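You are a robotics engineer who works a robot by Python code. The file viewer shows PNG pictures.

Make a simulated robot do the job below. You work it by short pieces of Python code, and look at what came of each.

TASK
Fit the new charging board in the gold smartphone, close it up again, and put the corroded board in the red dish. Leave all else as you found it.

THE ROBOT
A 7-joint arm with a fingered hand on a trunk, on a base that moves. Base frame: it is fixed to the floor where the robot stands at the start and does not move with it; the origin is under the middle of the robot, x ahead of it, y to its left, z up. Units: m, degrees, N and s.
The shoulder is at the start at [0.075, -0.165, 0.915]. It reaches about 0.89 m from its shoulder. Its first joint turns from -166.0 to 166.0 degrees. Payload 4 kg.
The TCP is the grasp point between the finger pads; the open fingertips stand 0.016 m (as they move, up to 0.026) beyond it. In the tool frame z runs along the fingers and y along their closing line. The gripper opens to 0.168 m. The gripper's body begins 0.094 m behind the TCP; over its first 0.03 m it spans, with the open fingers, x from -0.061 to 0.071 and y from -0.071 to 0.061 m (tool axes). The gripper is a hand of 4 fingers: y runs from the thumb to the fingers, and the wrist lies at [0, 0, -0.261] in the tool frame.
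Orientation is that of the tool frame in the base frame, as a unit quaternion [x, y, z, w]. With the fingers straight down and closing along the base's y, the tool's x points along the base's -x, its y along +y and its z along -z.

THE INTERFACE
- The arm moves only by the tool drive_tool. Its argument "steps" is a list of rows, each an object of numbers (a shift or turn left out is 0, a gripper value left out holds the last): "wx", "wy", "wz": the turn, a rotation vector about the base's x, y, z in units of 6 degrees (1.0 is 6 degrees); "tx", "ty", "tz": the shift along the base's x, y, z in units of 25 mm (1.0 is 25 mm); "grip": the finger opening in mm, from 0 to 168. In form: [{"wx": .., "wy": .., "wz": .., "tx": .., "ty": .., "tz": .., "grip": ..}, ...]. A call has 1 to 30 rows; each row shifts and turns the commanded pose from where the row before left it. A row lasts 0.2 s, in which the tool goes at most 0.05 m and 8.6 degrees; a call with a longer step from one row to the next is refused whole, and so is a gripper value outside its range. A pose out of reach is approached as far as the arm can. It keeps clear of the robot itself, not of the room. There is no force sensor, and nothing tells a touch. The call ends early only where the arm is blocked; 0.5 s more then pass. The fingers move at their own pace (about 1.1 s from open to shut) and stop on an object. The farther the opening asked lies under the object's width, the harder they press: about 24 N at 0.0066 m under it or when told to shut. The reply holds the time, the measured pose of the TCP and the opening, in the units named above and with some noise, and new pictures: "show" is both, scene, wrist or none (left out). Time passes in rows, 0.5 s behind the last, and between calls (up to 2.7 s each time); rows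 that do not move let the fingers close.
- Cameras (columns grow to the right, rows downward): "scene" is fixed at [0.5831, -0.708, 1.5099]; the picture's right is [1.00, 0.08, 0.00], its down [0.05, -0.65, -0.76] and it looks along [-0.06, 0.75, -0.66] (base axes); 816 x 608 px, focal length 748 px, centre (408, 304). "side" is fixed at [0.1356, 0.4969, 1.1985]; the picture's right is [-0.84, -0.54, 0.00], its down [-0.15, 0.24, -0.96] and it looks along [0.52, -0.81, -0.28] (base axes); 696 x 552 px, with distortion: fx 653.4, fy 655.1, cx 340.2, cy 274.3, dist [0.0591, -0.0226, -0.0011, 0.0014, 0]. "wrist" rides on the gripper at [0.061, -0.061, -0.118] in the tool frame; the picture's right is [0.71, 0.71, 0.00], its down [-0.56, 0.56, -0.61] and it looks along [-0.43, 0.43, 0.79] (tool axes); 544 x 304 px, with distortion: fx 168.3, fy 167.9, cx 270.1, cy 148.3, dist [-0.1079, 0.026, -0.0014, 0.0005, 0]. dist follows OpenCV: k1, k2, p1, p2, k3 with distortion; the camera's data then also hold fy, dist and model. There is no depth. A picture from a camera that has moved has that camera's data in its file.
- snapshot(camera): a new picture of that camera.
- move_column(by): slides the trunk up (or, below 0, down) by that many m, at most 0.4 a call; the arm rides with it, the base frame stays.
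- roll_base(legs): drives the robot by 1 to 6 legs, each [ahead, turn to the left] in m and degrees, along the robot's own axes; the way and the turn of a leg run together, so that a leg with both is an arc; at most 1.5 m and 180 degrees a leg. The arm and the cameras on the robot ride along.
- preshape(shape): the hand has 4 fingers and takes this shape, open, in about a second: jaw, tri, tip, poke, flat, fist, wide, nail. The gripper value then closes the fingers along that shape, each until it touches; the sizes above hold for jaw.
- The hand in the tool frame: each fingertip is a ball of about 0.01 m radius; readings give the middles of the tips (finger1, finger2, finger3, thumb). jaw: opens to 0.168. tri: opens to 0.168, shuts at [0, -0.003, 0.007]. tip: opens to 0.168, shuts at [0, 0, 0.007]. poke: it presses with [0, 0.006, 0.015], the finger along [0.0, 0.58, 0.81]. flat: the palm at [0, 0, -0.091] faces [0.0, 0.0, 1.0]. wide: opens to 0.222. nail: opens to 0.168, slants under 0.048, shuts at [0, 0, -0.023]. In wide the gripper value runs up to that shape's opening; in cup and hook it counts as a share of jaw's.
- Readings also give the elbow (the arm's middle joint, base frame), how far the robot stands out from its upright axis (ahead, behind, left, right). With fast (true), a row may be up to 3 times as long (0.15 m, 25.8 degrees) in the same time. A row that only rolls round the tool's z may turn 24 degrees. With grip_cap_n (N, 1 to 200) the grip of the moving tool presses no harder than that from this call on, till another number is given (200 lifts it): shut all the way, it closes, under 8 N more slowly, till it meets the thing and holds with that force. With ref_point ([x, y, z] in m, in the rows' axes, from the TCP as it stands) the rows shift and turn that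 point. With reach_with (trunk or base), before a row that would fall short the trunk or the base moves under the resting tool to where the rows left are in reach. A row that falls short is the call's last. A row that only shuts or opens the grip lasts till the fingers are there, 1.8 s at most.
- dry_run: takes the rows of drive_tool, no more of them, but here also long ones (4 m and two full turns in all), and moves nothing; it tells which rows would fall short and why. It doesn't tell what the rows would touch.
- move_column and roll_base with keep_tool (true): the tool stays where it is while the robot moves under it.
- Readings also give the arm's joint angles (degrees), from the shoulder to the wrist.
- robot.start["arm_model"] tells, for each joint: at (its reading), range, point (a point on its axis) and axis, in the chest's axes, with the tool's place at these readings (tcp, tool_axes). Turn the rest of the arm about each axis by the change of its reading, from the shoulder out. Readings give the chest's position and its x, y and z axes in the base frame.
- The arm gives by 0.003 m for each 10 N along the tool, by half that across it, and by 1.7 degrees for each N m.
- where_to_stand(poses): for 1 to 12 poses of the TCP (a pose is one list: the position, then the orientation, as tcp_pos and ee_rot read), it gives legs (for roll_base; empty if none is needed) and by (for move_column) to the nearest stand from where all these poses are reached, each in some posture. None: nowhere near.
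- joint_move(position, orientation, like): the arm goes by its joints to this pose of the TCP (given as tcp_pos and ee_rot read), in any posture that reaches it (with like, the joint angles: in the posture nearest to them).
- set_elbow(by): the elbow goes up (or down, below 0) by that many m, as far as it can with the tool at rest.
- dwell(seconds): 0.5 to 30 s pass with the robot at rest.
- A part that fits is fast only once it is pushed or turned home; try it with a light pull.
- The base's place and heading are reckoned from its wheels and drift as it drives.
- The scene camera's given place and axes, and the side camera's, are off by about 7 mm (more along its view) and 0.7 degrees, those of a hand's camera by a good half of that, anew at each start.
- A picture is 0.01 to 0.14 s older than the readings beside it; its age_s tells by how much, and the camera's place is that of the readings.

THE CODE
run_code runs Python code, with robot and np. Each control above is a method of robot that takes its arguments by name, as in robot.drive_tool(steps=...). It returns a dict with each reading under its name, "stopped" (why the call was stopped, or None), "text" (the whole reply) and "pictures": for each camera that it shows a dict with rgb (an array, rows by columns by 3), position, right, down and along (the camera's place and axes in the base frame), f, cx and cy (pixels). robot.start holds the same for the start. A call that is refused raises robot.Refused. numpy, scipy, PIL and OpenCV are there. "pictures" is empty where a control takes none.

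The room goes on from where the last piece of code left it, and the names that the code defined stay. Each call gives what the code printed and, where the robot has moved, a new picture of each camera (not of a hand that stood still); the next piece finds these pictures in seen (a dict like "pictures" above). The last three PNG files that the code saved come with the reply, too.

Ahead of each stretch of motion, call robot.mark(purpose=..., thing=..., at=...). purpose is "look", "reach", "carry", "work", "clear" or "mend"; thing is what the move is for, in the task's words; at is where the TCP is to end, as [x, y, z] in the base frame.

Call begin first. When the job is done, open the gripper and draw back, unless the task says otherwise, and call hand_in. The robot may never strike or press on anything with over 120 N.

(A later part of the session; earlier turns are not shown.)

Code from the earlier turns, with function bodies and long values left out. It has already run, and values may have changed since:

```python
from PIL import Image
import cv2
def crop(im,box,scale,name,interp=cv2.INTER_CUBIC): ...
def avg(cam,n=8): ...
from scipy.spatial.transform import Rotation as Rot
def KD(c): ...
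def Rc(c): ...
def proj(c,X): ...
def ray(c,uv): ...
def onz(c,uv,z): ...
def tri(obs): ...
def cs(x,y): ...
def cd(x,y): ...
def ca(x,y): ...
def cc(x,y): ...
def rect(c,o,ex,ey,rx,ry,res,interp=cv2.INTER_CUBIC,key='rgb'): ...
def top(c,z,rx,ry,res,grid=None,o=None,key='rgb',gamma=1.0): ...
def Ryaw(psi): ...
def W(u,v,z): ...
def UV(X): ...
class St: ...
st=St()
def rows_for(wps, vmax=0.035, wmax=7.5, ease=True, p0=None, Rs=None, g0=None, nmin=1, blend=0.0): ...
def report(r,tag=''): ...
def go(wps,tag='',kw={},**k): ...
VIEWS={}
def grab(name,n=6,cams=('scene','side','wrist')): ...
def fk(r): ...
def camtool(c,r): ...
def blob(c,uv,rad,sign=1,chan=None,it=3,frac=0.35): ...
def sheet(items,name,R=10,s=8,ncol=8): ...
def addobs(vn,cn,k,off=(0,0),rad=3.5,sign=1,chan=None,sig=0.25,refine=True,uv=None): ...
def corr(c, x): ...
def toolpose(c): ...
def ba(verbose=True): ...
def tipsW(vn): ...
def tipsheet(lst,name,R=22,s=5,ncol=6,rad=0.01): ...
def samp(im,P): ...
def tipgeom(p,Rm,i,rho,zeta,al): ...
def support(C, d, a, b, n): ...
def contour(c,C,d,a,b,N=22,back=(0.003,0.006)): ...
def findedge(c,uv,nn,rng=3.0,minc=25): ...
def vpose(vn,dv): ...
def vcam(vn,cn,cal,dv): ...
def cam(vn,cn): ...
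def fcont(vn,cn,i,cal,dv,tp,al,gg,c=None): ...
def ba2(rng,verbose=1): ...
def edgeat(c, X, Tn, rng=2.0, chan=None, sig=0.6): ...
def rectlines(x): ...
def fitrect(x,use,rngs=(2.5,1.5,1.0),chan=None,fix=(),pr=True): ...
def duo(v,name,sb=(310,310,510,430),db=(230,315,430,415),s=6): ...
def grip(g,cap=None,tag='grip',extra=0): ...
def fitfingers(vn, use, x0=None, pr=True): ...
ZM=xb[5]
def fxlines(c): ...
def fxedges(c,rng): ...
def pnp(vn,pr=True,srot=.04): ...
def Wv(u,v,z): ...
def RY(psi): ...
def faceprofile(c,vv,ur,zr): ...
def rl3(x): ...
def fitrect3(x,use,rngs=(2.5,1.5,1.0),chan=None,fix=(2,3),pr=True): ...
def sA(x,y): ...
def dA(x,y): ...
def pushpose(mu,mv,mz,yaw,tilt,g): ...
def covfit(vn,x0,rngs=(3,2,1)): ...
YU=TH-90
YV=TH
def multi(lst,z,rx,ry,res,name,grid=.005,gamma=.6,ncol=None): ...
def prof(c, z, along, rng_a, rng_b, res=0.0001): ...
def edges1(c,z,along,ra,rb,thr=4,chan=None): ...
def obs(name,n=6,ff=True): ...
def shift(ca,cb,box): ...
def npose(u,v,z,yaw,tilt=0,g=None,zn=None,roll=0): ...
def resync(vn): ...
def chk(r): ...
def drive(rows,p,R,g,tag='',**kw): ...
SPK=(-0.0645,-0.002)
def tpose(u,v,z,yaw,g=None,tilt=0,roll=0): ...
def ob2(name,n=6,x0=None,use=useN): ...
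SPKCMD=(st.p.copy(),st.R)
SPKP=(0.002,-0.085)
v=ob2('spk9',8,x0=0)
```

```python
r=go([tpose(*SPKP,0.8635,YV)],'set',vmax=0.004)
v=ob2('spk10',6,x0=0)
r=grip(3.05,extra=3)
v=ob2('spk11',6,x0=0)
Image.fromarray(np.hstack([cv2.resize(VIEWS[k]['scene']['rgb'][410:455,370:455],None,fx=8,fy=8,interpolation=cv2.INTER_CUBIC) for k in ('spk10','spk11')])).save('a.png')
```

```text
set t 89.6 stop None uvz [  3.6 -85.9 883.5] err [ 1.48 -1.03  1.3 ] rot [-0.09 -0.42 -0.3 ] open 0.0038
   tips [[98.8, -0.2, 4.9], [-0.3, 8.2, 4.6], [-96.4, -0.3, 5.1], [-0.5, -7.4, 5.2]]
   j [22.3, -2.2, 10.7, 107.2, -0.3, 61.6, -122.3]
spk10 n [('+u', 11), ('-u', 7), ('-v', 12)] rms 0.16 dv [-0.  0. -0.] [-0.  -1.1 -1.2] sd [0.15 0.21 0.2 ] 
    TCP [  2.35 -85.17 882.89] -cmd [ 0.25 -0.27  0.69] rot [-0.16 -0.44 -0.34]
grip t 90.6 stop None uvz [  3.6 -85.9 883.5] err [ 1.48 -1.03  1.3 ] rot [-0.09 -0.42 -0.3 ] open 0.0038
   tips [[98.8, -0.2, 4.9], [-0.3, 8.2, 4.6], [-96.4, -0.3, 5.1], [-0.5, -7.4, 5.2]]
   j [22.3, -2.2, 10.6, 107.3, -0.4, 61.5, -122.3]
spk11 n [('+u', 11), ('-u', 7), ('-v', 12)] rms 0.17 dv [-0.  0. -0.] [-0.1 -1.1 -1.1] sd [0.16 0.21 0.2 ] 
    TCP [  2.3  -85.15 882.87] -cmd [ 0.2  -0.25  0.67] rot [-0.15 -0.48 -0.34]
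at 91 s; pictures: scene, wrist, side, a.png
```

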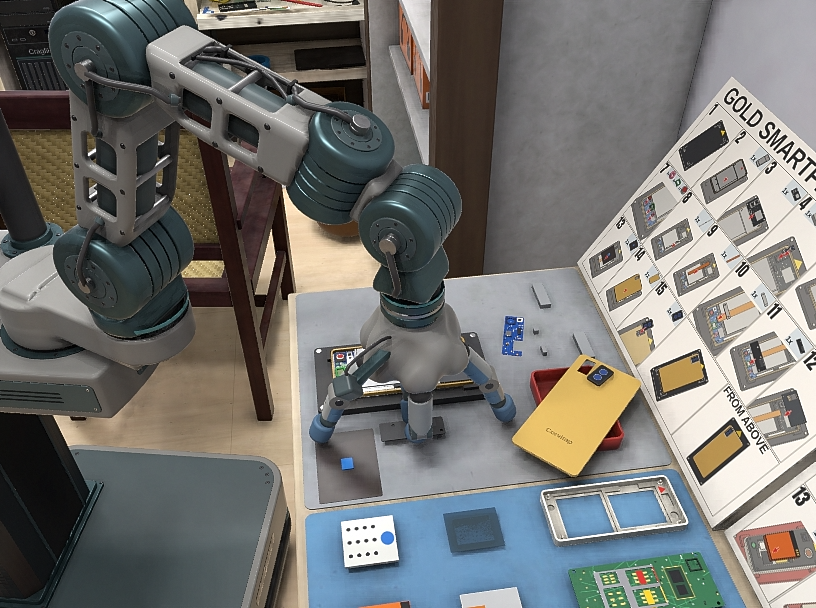

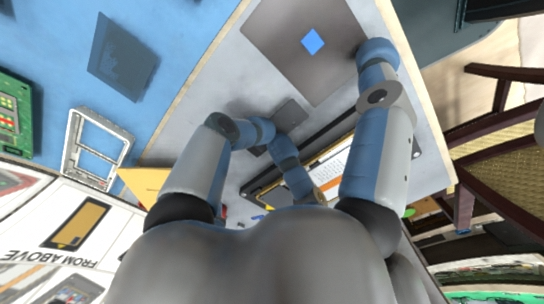

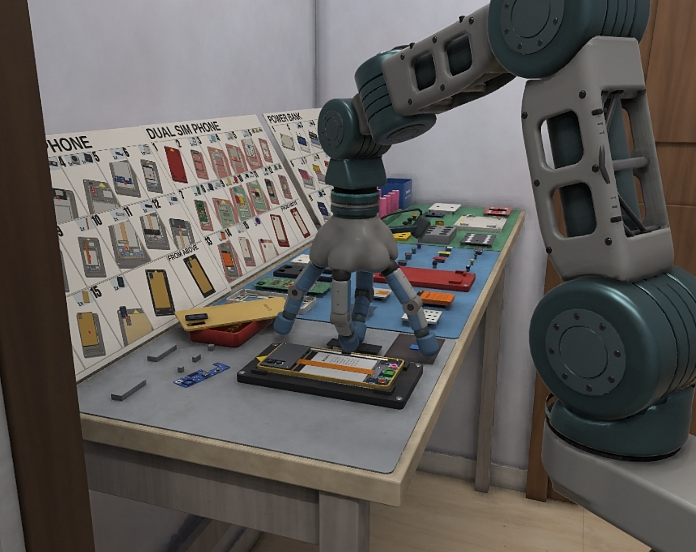

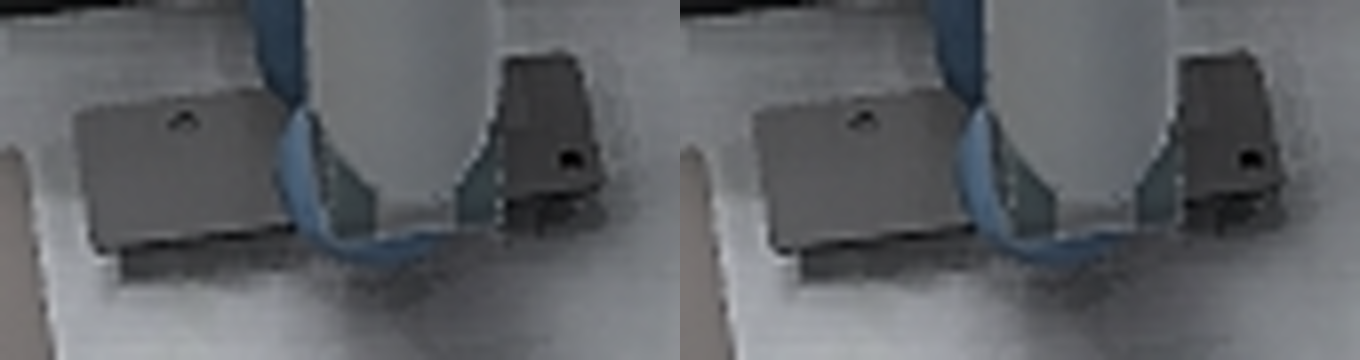

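```python
def pick(vn,cn,box,s=12,gamma=.6):
    c=cam(vn,cn); im=cv2.resize(c['f32'][box[1]:box[3],box[0]:box[2]],None,fx=s,fy=s,interpolation=cv2.INTER_CUBIC)
    im=(255*(np.clip(im,0,255)/255)**gamma).astype(np.uint8); return im
def stack(ims,name,horiz=False):
    if horiz:
        h=max(i.shape[0] for i in ims); ims=[np.pad(i,((0,h-i.shape[0]),(0,4),(0,0))) for i in ims]; Image.fromarray(np.hstack(ims)).save(name)
    else:
        w=max(i.shape[1] for i in ims); ims=[np.pad(i,((0,4),(0,w-i.shape[1]),(0,0))) for i in ims]; Image.fromarray(np.vstack(ims)).save(name)
stack([pick('spk9','side',(318,325,392,358)),pick('spk11','side',(318,330,392,363)),pick('spk11','wrist',(236,92,312,162))],'a.png')
for vn,z in (('spk9',0.8777),('spk11',0.867)):
    x=fitrect3([0.0,-0.0855,.0694,.0236,0,z,0,0],[(cam(vn,'scene'),['-u','+u','-v']),(cam(vn,'wrist'),['-u','+u','+v','-v']),(cam(vn,'side'),['-u','+u','+v'])],rngs=(2.5,2,1.2))
```

```text
-u -0.07/0.19 +u 0.31/0.13 -v -0.04/0.62 -u -1.06/0.10 +u -0.16/0.28 +v -0.03/0.51 -v 0.09/0.83 -u 0.08/0.06 +u 0.21/0.08 +v -0.23/0.57 
 c [ -0.11 -84.96 876.3 ] size [69.4 23.6] yaw -0.47 tilt [ 1.06 -2.58]
-u -0.07/0.20 +u 0.19/0.16 -v 0.22/0.61 -u -0.24/0.10 +u -0.19/0.44 +v -0.08/0.54 -v -0.02/0.88 -u 0.42/0.47 +u 0.06/0.06 +v -0.95/0.74 
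 c [  0.1  -84.37 867.27] size [69.4 23.6] yaw -1.2 tilt [ 2.81 -1.78]
at 91 s; pictures: a.png
```

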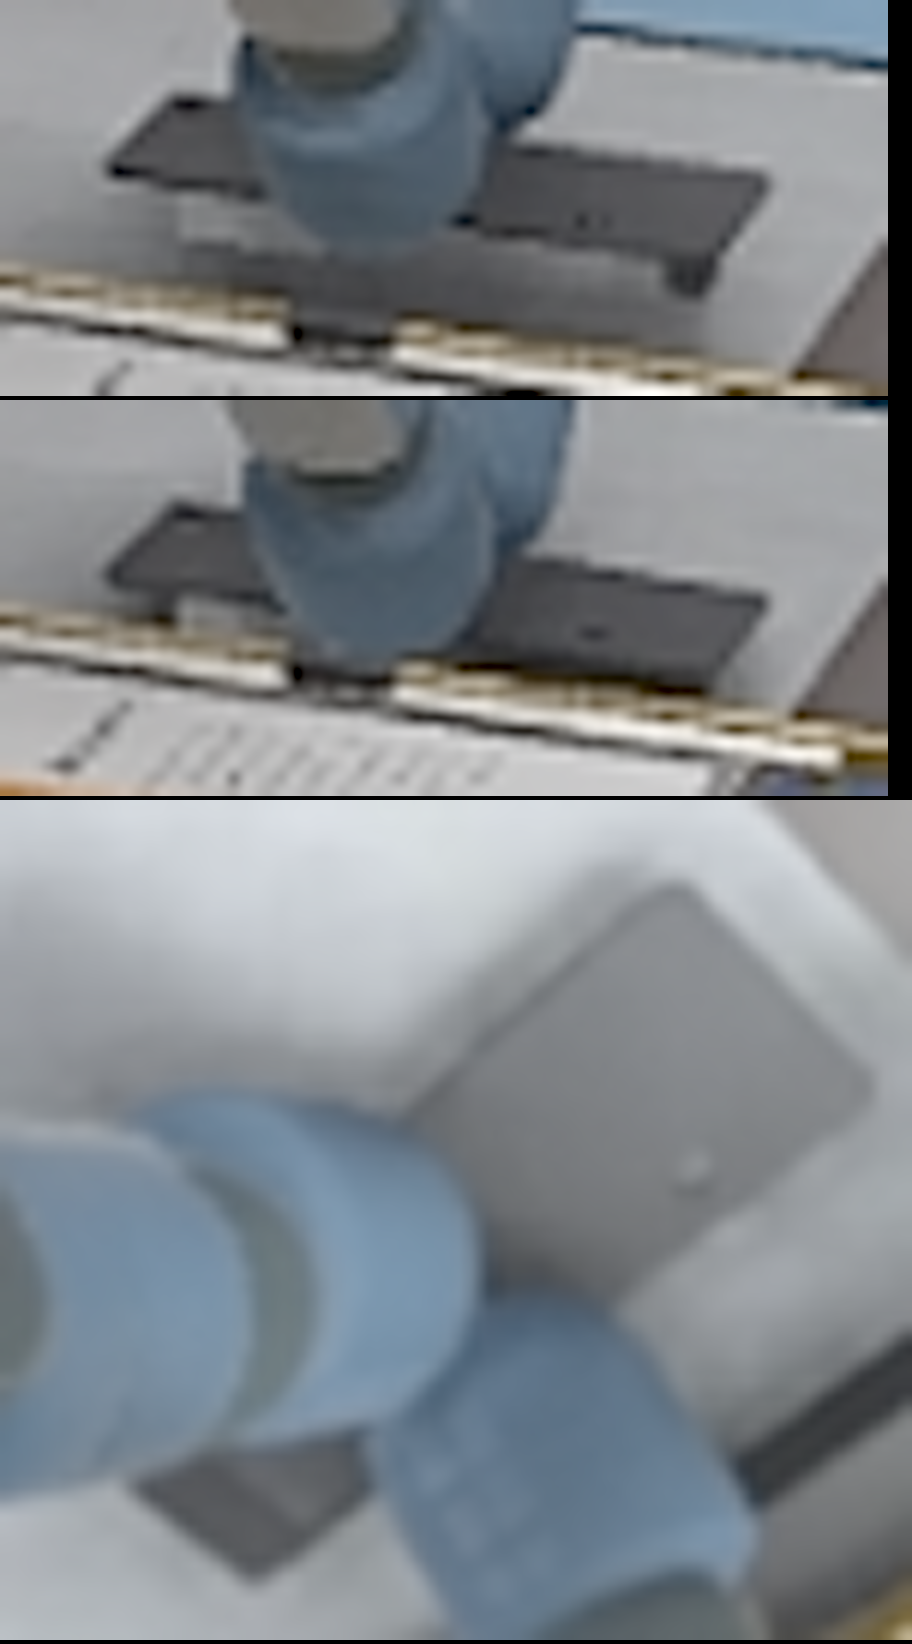

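```python
robot.mark(purpose='clear',thing='loudspeaker plate',at=W(*SPKP,0.92).tolist())
r=grip(18,200)
SPKSET=(st.p.copy(),st.R)
r=go([tpose(*SPKP,0.90,YV),tpose(0.03,-0.04,0.92,YV-40,g=26)],'up',vmax=0.02)
v=ob2('in0',8,x0=0)
multi([('in0','scene'),('in0','side'),('in0','wrist')],0.878,(-.084,-.042),(-.042,.042),.00009,'a.png',gamma=.8)
```

```text
grip t 91.7 stop None uvz [  3.3 -85.5 881.9] err [ 1.17 -0.55 -0.3 ] rot [-0.15  0.15 -0.3 ] open 0.02
   tips [[125.1, -0.5, -12.3], [-0.2, 21.6, 7.3], [-124.1, -1.0, -12.4], [-0.9, -19.3, 6.9]]
   j [22.2, -2.3, 11.1, 106.9, 0.0, 62.0, -122.5]
up t 94.5 stop None uvz [ 30.2 -39.4 937.8] err [ 0.12  0.53 -0.9 ] rot [-0.29  0.07  0.  ] open 0.025
   tips [[124.0, -0.7, -12.5], [0.0, 22.0, 6.6], [-124.1, -1.0, -12.4], [-0.4, -21.7, 6.4]]
   j [10.3, 6.5, 8.1, 99.2, 0.2, 72.7, -79.9]
in0 n [('+u', 11), ('+v', 24), ('-v', 14)] rms 0.12 dv [-0.01 -0.   -0.  ] [ 0.1 -1.8 -0.9] sd [0.31 0.16 0.28] 
    TCP [ 30.18 -39.63 937.6 ] -cmd [ 0.08  0.27 -1.1 ] rot [-0.32  0.19 -0.02]
at 94 s; pictures: scene, wrist, side, a.png
```

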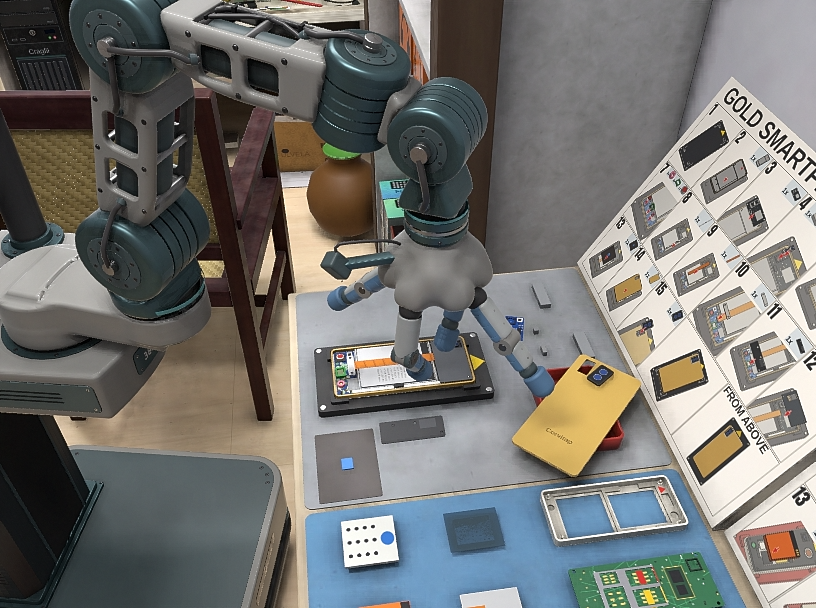

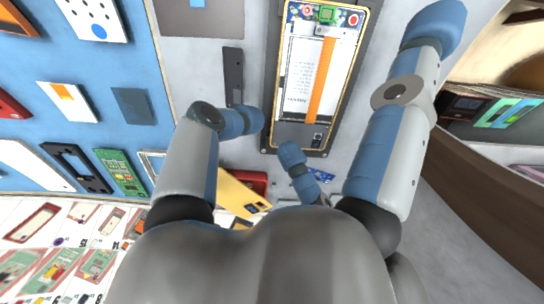

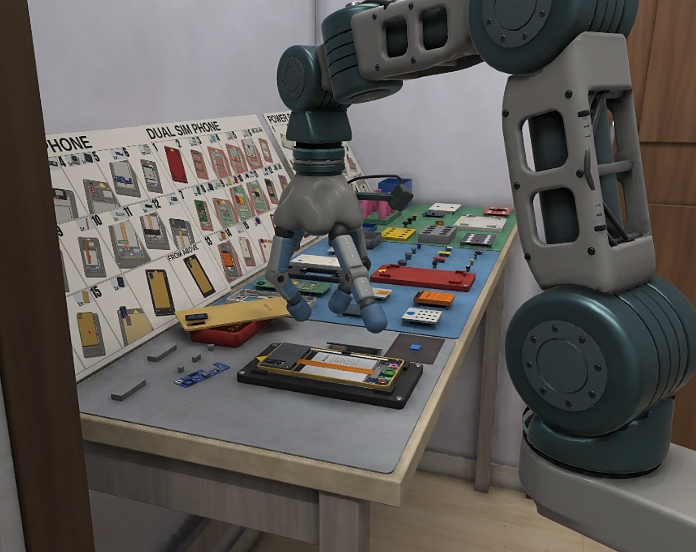

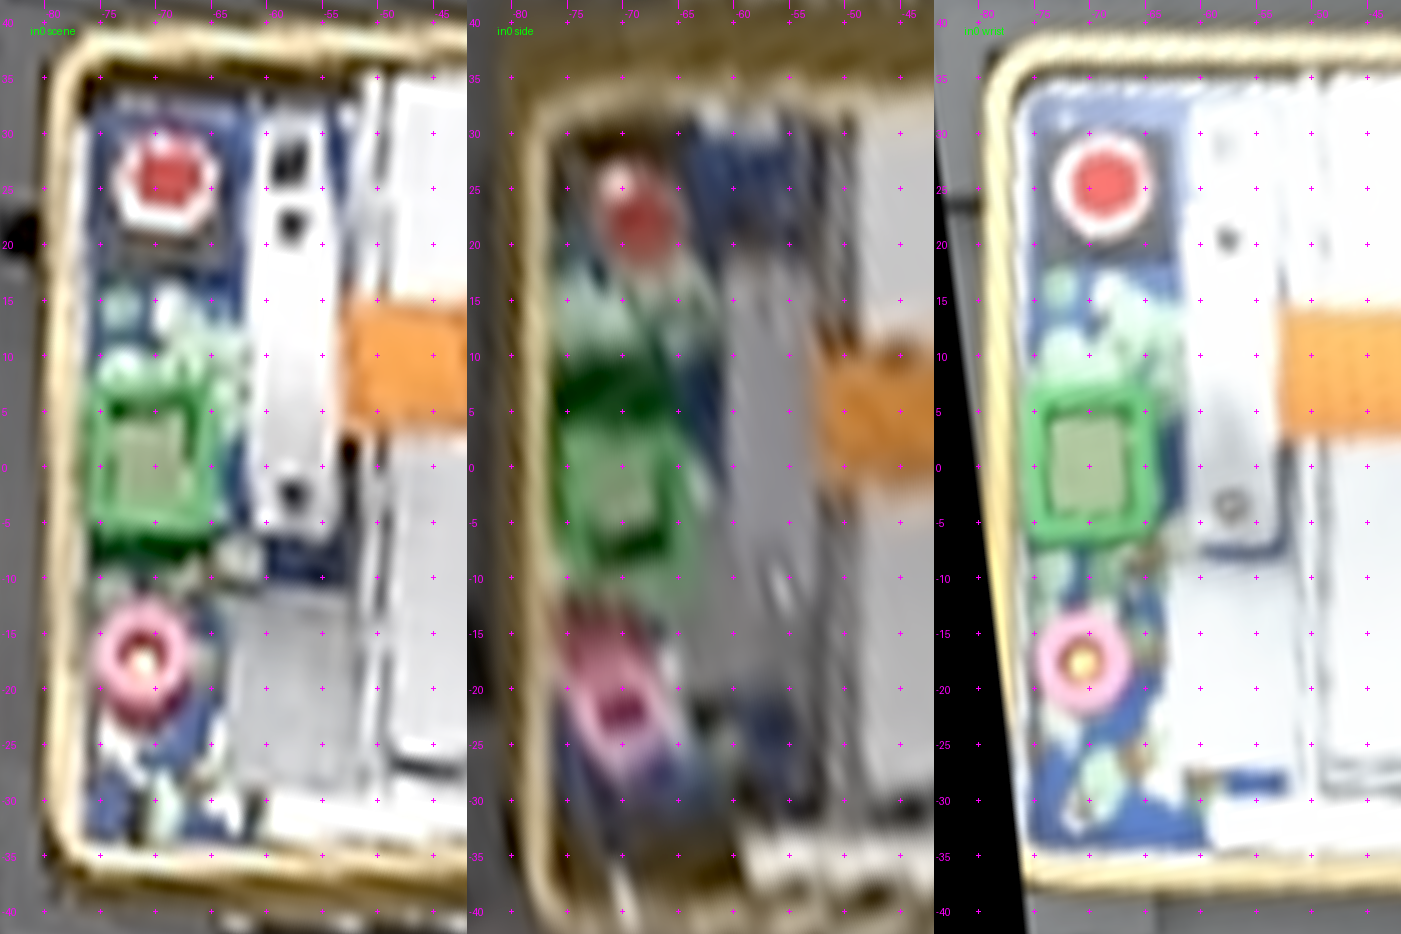

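```python
TOPP=(0.058,0.0005)
robot.mark(purpose='reach',thing='top plate over the ribbon and antenna lead',at=W(*TOPP,0.899).tolist())
r=go([tpose(*TOPP,0.895,YU,g=26),tpose(*TOPP,0.884,YU)],'to top',vmax=0.015,wmax=8)
v=ob2('top0',8)
def fe(l): return [(float(a),b) for a,b in l]
for vn,cn in [('park1','scene'),('park1','side'),('nail2','wrist'),('top0','wrist'),('in0','wrist')]:
    print(vn,cn,fe(edges1(cam(vn,cn),0.8813,'v',(.016,.028),(.032,.046))),fe(edges1(cam(vn,cn),0.8813,'v',(.010,.016),(.070,.084))))
multi([('top0','wrist'),('in0','wrist'),('park1','scene')],0.8813,(.03,.085),(-.042,.042),.00012,'a.png',gamma=.8)
```

```text
to top t 96.8 stop None uvz [ 57.9  -1.7 902. ] err [-0.16 -2.26 -0.7 ] rot [-0.08  0.24  0.1 ] open 0.025
   tips [[124.0, -0.7, -12.5], [0.0, 22.0, 6.6], [-124.1, -1.0, -12.4], [-0.4, -21.7, 6.4]]
   j [-0.4, 14.7, 12.4, 100.9, -0.2, 66.7, -27.0]
top0 n [('+u', 16), ('-u', 8), ('+v', 13), ('-v', 22)] rms 0.24 dv [ 0.01  0.   -0.02] [-1.4 -0.4 -1.5] sd [0.1  0.12 0.12] 
    TCP [ 57.48  -0.59 902.24] -cmd [-0.62 -1.19 -0.46] rot [-0.13  0.22  0.04]
top0 1 rho 25.2 zeta 7.4 tilt -37.6 n 25 rms 0.30 read [ 0.  22.   6.6] C [ 82.7  -0.6 894.8]
top0 3 rho 25.1 zeta 8.0 tilt -37.7 n 56 rms 0.27 read [ -0.4 -21.7   6.4] C [ 32.4  -0.6 894.2]
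park1 scene [(35.2, -10), (36.5, 36), (37.8, -53), (39.2, 54), (40.7, -11)] [(72.5, 4), (73.8, -6), (74.9, 5), (76.2, -33), (77.8, 106), (79.5, -130), (81.4, 24)]
park1 side [(36.5, -24), (38.7, 37), (40.8, -5)] [(74.4, -6), (76.6, 36), (80.0, -21), (82.7, -16)]
nail2 wrist [(35.5, -13), (38.6, 24)] [(75.2, 8), (79.2, -20)]
top0 wrist [(34.1, 45), (37.1, -70), (38.8, 46)] [(76.8, 17), (80.2, -12)]
in0 wrist [(33.7, 46), (36.3, -56), (38.9, 32)] [(76.0, 20), (79.2, -35), (83.2, 4)]
at 97 s; pictures: scene, wrist, side, a.png
```

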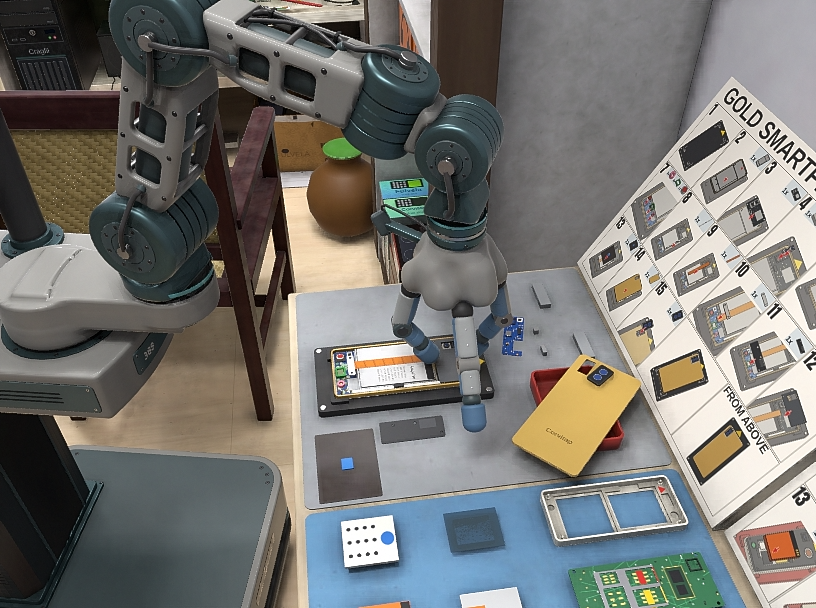

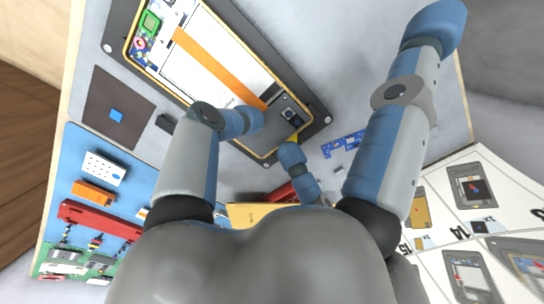

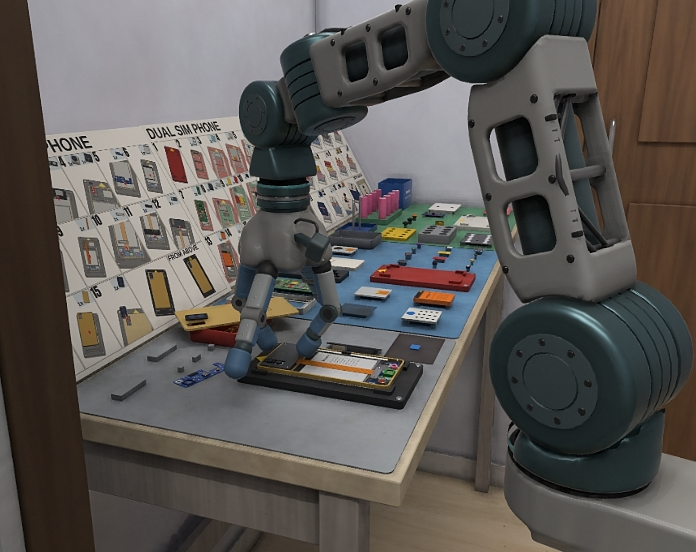

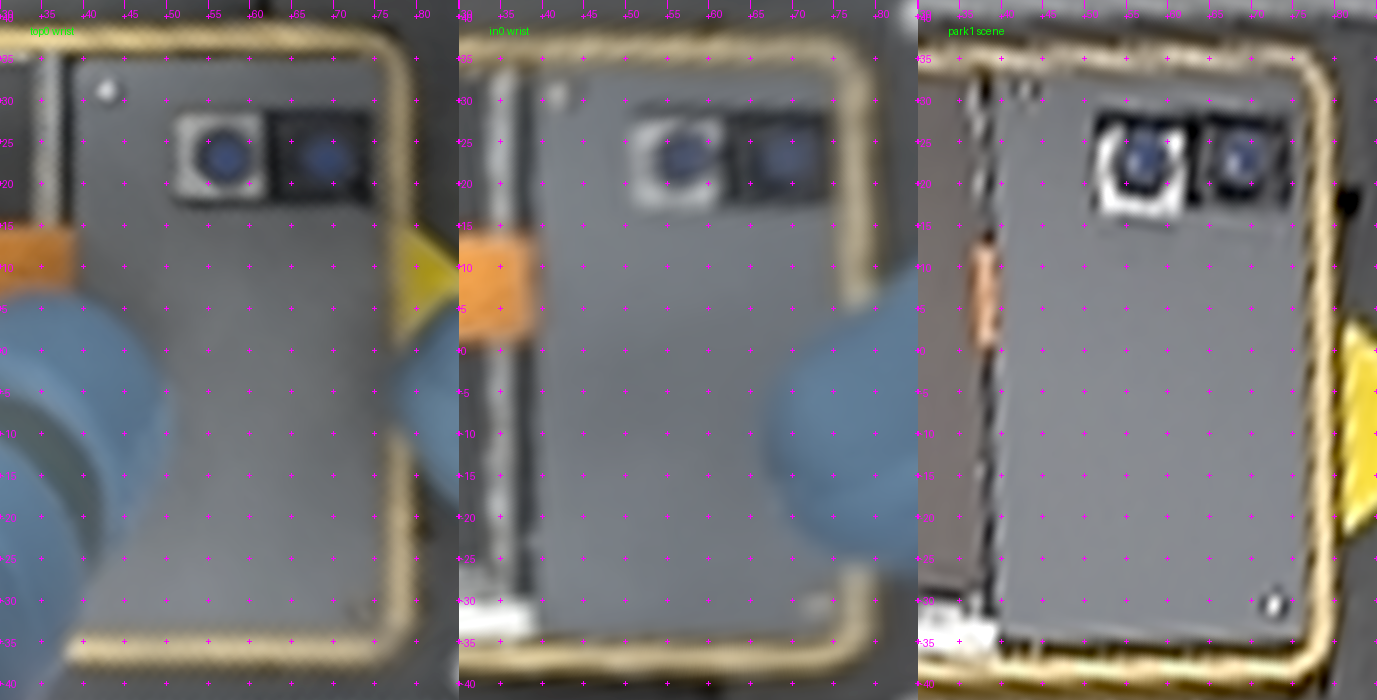

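```python
TOPP=(0.05765,-0.001)
OFF=Wv(0.0007,0.0012,0.0005); ROFF=Rot.from_rotvec(np.radians([0.28,-0.35,0.02]))
r=go([tpose(*TOPP,0.8825,YU,g=21.8)],'narrow',ease=False,nmin=1)
r=go([tpose(*TOPP,0.8795,YU)],'down',vmax=0.0015,ease=False)
v=ob2('top1',6)
r=grip(0,12,extra=1)
v=ob2('top2',6)
multi([('top1','wrist'),('top2','wrist'),('top1','side'),('top2','side')],0.8813,(.03,.085),(-.042,.042),.00016,'a.png',gamma=.8)
```

```text
narrow t 97.5 stop None uvz [ 59.7  -1.3 901.4] err [ 1.31 -1.53 -0.2 ] rot [-0.16 -0.04  0.2 ] open 0.0233
   tips [[120.6, -0.5, -9.6], [0.5, 12.8, 3.1], [-121.5, 0.6, -10.6], [-0.2, -14.4, 4.0]]
   j [-0.4, 14.8, 12.1, 101.5, -0.6, 65.9, -26.8]
down t 98.5 stop None uvz [ 58.5  -0.9 899.2] err [ 0.18 -1.07  0.6 ] rot [-0.16 -0.04  0.2 ] open 0.0215
   tips [[123.6, -0.5, -12.3], [-0.1, 20.3, 6.0], [-123.9, 0.5, -12.8], [0.1, -19.7, 6.6]]
   j [-0.4, 14.8, 12.3, 101.9, -0.6, 65.4, -26.8]
top1 n [('+u', 15), ('-u', 7), ('+v', 12), ('-v', 20)] rms 0.18 dv [-0.    0.01 -0.01] [-2.2 -1.9 -0.5] sd [0.1  0.11 0.12] 
    TCP [ 58.04  -0.47 897.95] -cmd [-0.31 -0.67 -0.65] rot [-0.14 -0.21  0.24]
top1 1 rho 23.9 zeta 6.6 tilt -32.3 n 25 rms 0.33 read [-0.1 20.3  6. ] C [ 82.   -0.4 891.6]
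top1 3 rho 23.1 zeta 7.8 tilt -39.2 n 46 rms 0.26 read [  0.1 -19.7   6.6] C [ 35.   -0.6 889.9]
grip t 99.8 stop None uvz [ 58.   -0.9 899.5] err [-0.33 -1.06  0.9 ] rot [-0.16 -0.04  0.2 ] open 0.0161
   tips [[112.0, -0.2, -4.5], [-0.1, 19.7, 7.8], [-111.9, -0.1, -4.1], [-0.9, -18.4, 6.0]]
   j [-0.4, 14.8, 12.3, 101.9, -0.6, 65.5, -26.9]
top2 n [('+u', 16), ('-u', 8), ('+v', 12), ('-v', 20)] rms 0.15 dv [ 0.    0.01 -0.01] [-2.1 -1.8 -0.5] sd [0.1  0.11 0.11] 
    TCP [ 57.53  -0.44 898.23] -cmd [-0.82 -0.64 -0.37] rot [-0.14 -0.18  0.22]
top2 1 rho 22.3 zeta 6.6 tilt -44.5 n 20 rms 0.32 read [-0.1 19.7  7.8] C [ 79.8  -0.3 891.8]
top2 3 rho 21.0 zeta 8.0 tilt -42.9 n 55 rms 0.26 read [ -0.9 -18.4   6. ] C [ 36.6  -0.5 890. ]
at 100 s; pictures: scene, wrist, side, a.png
```

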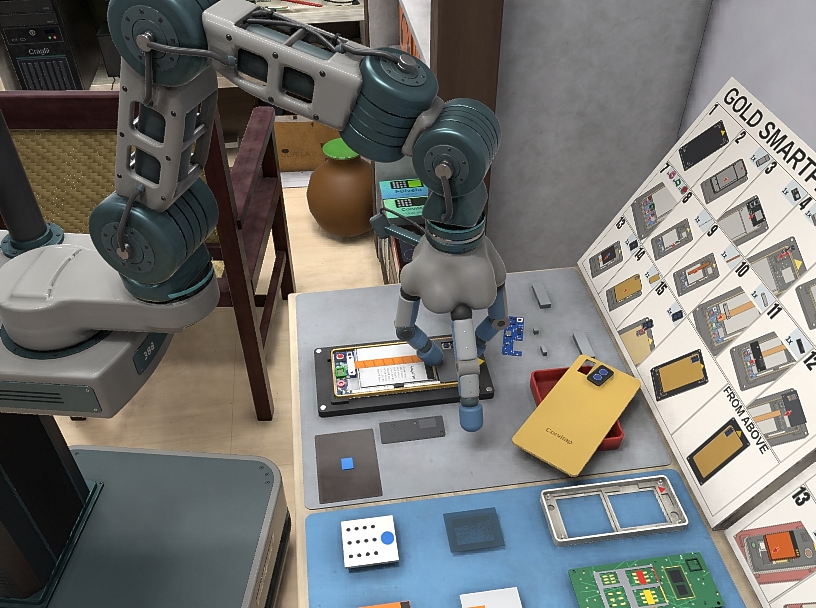

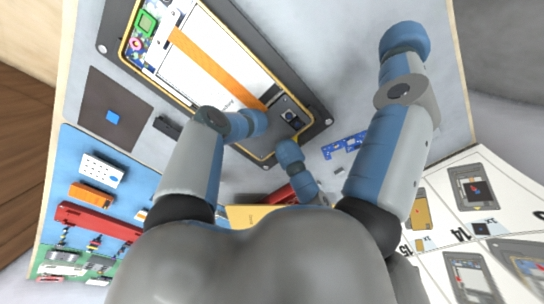

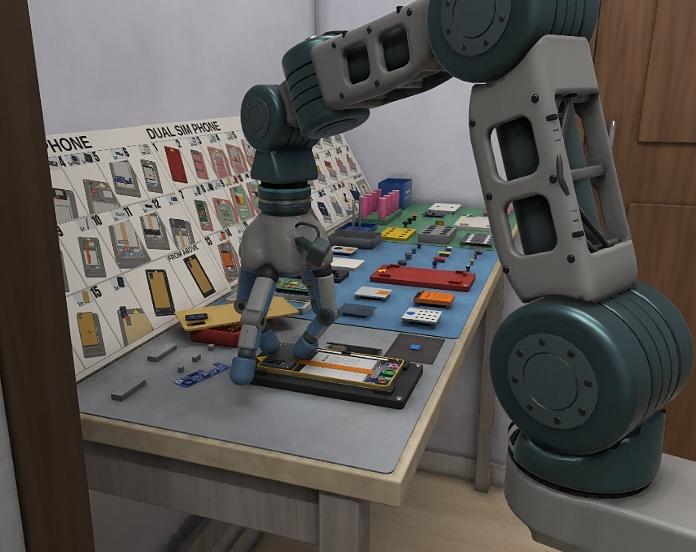

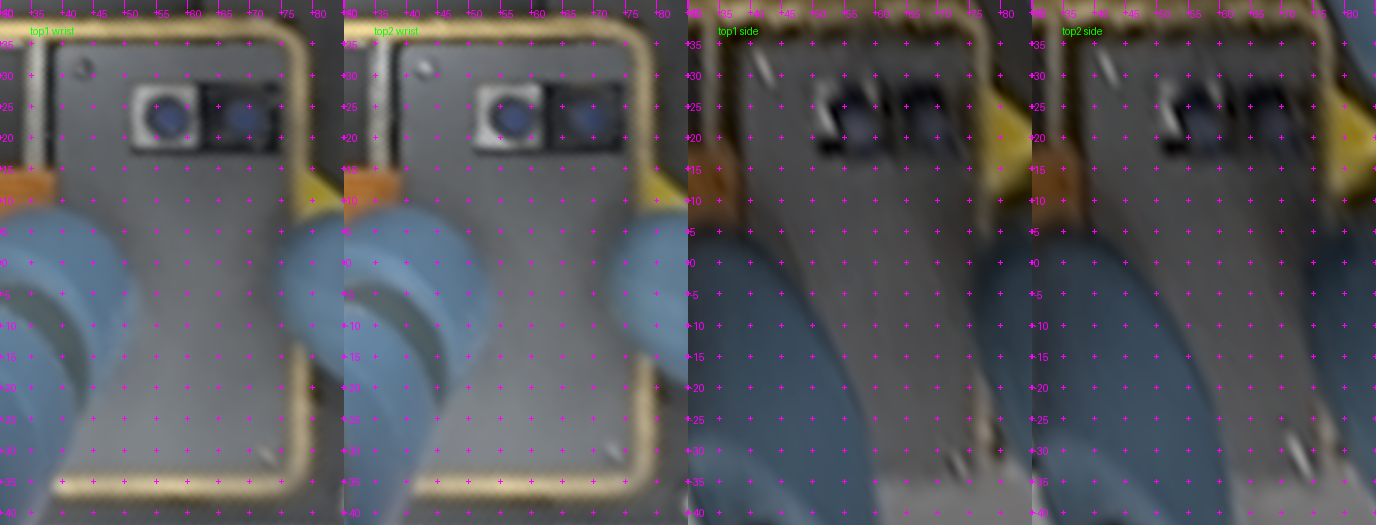

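```python
robot.mark(purpose='work',thing='top plate: pull it off its pins',at=W(*TOPP,0.906).tolist())
TOPCMD=(st.p.copy(),st.R)
r=go([(st.p+[0,0,0.0075],)],'pull',vmax=0.0015,ease=False)
v=ob2('top3',6)
multi([('top3','wrist'),('top3','side'),('top3','scene')],0.8813,(.03,.085),(-.042,.042),.00016,'a.png',gamma=.8)
```

```text
pull t 101.3 stop None uvz [ 58.6   0.  905.7] err [ 0.28 -0.17 -0.4 ] rot [-0.16 -0.04  0.29] open 0.0162
   tips [[97.7, 0.3, 5.2], [-0.1, 19.7, 7.8], [-97.6, 0.0, 5.7], [-0.9, -18.4, 6.0]]
   j [-0.3, 14.7, 11.8, 101.0, -0.7, 66.8, -26.8]
top3 n [('+u', 15), ('-u', 8), ('+v', 15), ('-v', 21)] rms 0.22 dv [ 0.01  0.01 -0.02] [-2.1  0.6 -0.4] sd [0.1  0.11 0.13] 
    TCP [ 57.67  -0.26 906.05] -cmd [-0.68 -0.46 -0.05] rot [-0.2  -0.22  0.19]
top3 1 rho 22.6 zeta 7.1 tilt -38.2 n 23 rms 0.29 read [-0.1 19.7  7.8] C [ 80.3  -0.2 899.2]
top3 3 rho 20.4 zeta 8.3 tilt -36.8 n 51 rms 0.28 read [ -0.9 -18.4   6. ] C [ 37.3  -0.3 897.6]
at 101 s; pictures: scene, wrist, side, a.png
```

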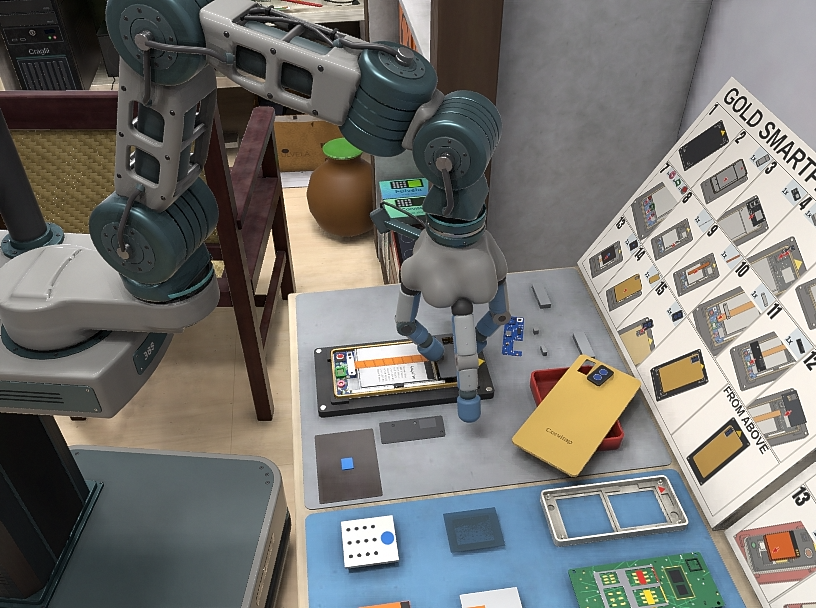

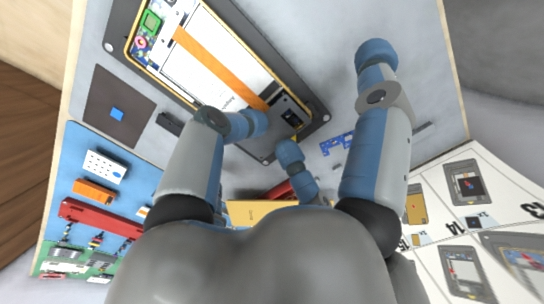

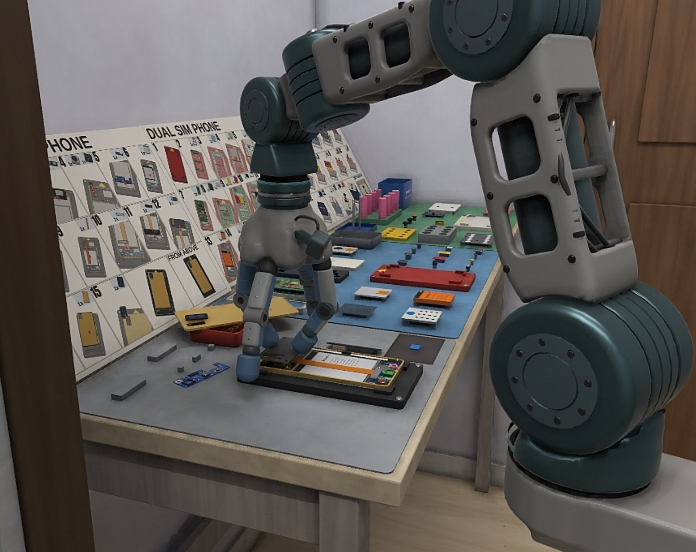

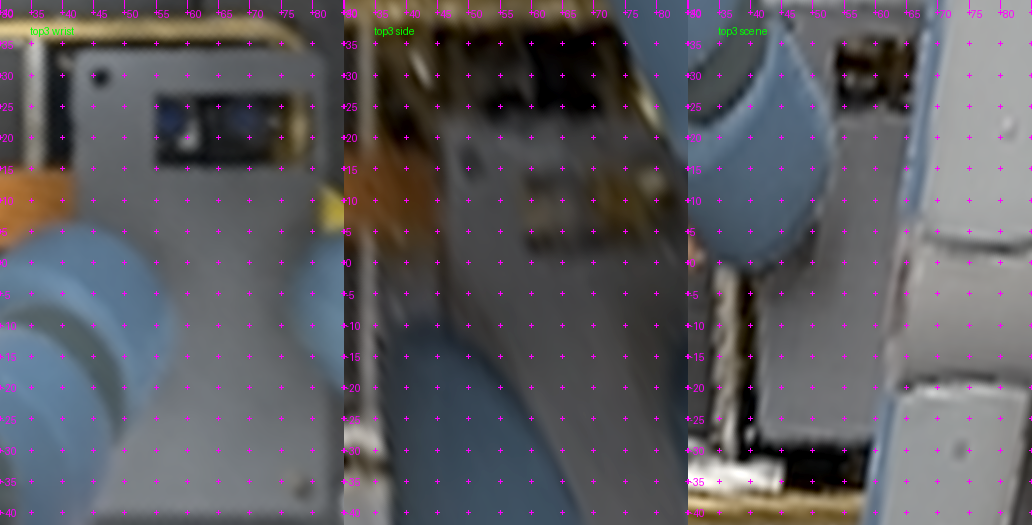

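```python
print(UV(onz(cam('start','scene'),np.array([[330,290.5],[560,269.5],[300,400.]]),ZM)))
TOPK=(0.092,0.138)
robot.mark(purpose='carry',thing='top plate, to the mat',at=W(*TOPK,0.884).tolist())
wp=[tpose(*TOPP,0.90,YU),tpose(0.065,0.03,0.905,YU+20),tpose(*TOPK,0.90,YV),tpose(*TOPK,0.874,YV)]
print(robot.dry_run(steps=rows_for(wp,vmax=0.02,wmax=8)[0])['text'][:100])
r=go(wp,'carry',vmax=0.02,wmax=8)
v=ob2('top4',8,x0=0); print(r['elbow'])
q=proj(cam('top4','side'),W(*TOPK,0.872)).astype(int); q2=proj(cam('top4','scene'),W(*TOPK,0.872)).astype(int)
stack([pick('top4','side',(q[0]-55,q[1]-25,q[0]+55,q[1]+25),10),pick('top4','scene',(q2[0]-55,q2[1]-20,q2[0]+55,q2[1]+25),10)],'a.png')
top(cam('top4','scene'),0.880,(-.085,.085),(-.042,.042),.00012,.01,key='f32').save('b.png')
```

```text
[[-0.0728  0.1652  0.862 ]
 [ 0.2414  0.1636  0.862 ]
 [-0.1186 -0.0217  0.862 ]]
every row is in reach
fingertips at the last pose, as now bent (base frame): [[0.492, 0.033, 0.887],
carry t 104.9 stop None uvz [ 93.  139.1 891.4] err [ 0.3  -0.13 -1.7 ] rot [ 0.01 -0.19  0.07] open 0.0162
   tips [[97.7, 0.3, 5.2], [-0.1, 19.7, 7.8], [-97.6, 0.0, 5.7], [-0.9, -18.4, 6.0]]
   j [-0.3, -7.7, 11.7, 104.0, -0.8, 63.7, -94.1]
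top4 n [('+u', 13)] rms 0.06 dv [ 0.  0. -0.] [-0.1 -0.  -0. ] sd [0.4  0.78 0.72] 
    TCP [ 93.05 139.58 891.95] -cmd [ 0.35  0.38 -1.15] rot [ 0.22 -0.22  0.03]
[0.3139, 0.0101, 1.2435]
at 105 s; pictures: scene, wrist, side, a.png, b.png
```

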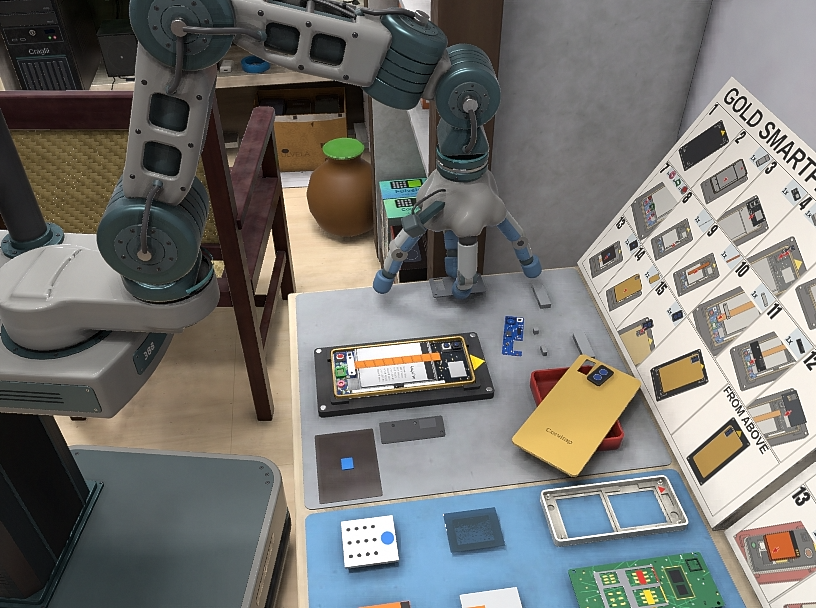

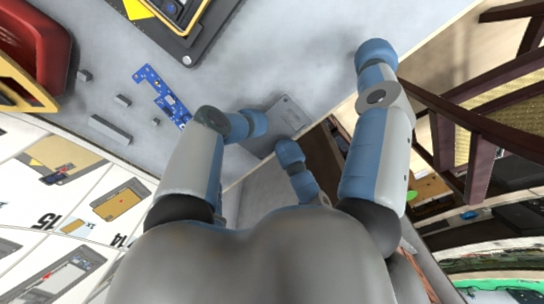

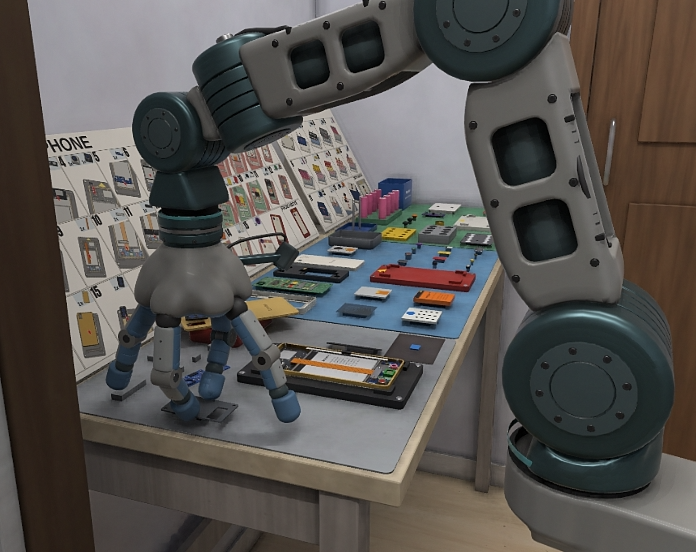

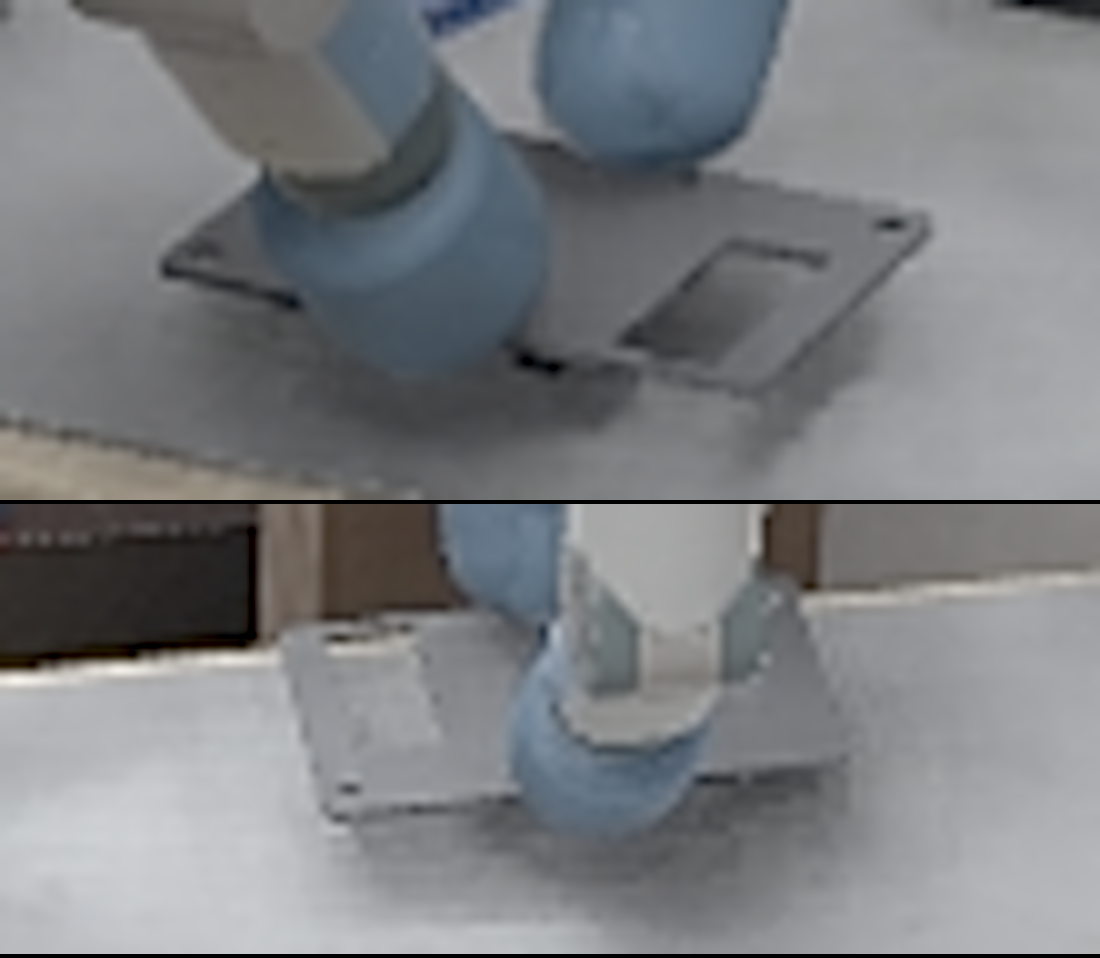

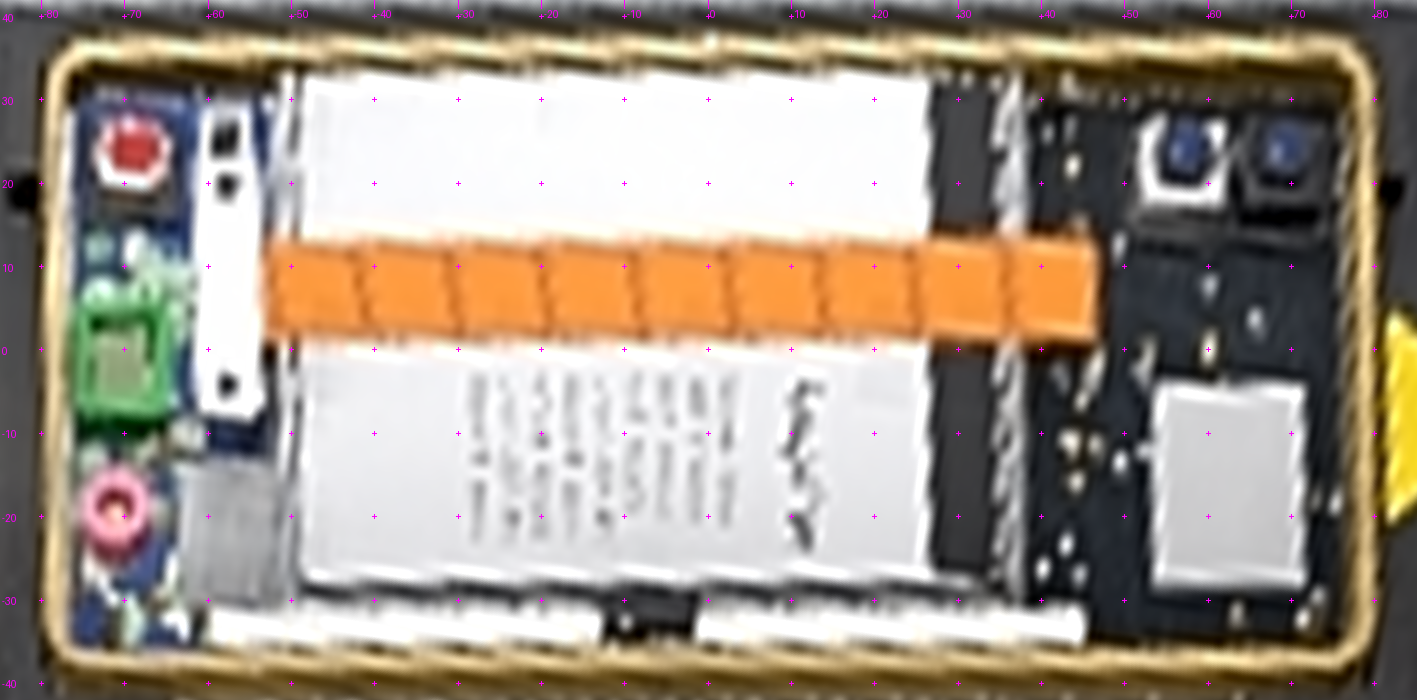

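```python
r=go([(st.p-[0,0,0.0104],)],'set',vmax=0.004)
v=ob2('top5',6,x0=0)
robot.mark(purpose='clear',thing='top plate',at=W(*TOPK,0.91).tolist())
r=grip(28,200); TOPSET=(st.p.copy(),st.R)
v=ob2('top6',6,x0=0)
stack([pick(k,'side',(q[0]-55,q[1]-20,q[0]+55,q[1]+35),6) for k in ('top5','top6')],'a.png',True)
multi([('top6','scene'),('in0','side'),('in0','wrist')],0.880,(-.08,-.046),(-.014,.038),.00008,'b.png',gamma=1.6)
```

```text
set t 106.0 stop None uvz [ 94.1 138.6 883.5] err [ 1.43 -0.59  0.8 ] rot [ 0.27 -0.4  -0.16] open 0.0162
   tips [[97.7, 0.3, 5.2], [-0.1, 19.7, 7.8], [-97.6, 0.0, 5.7], [-0.9, -18.4, 6.0]]
   j [-0.2, -7.8, 12.2, 105.1, -0.8, 62.0, -94.0]
top5 n [('+u', 14)] rms 0.08 dv [ 0.    0.   -0.01] [-0.8 -0.2 -0.4] sd [0.42 0.78 0.71] 
    TCP [ 92.82 139.79 883.84] -cmd [0.12 0.59 1.14] rot [ 0.17 -0.39  0.03]
grip t 107.3 stop None uvz [ 93.4 137.8 881.7] err [ 0.74 -1.36 -1.  ] rot [ 0.25 -0.28 -0.04] open 0.0303
   tips [[124.4, 0.1, -12.3], [-0.1, 21.3, 4.5], [-123.7, -0.6, -12.6], [-0.6, -21.3, 5.8]]
   j [-0.3, -7.9, 12.4, 105.2, -0.7, 61.8, -94.0]
top6 n [('+u', 13)] rms 0.1 dv [ 0.  0. -0.] [-0.3 -0.1 -0.2] sd [0.42 0.78 0.71] 
    TCP [ 92.55 140.68 882.27] -cmd [-0.15  1.48 -0.43] rot [ 0.23 -0.25  0.01]
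at 107 s; pictures: scene, wrist, side, a.png, b.png
```

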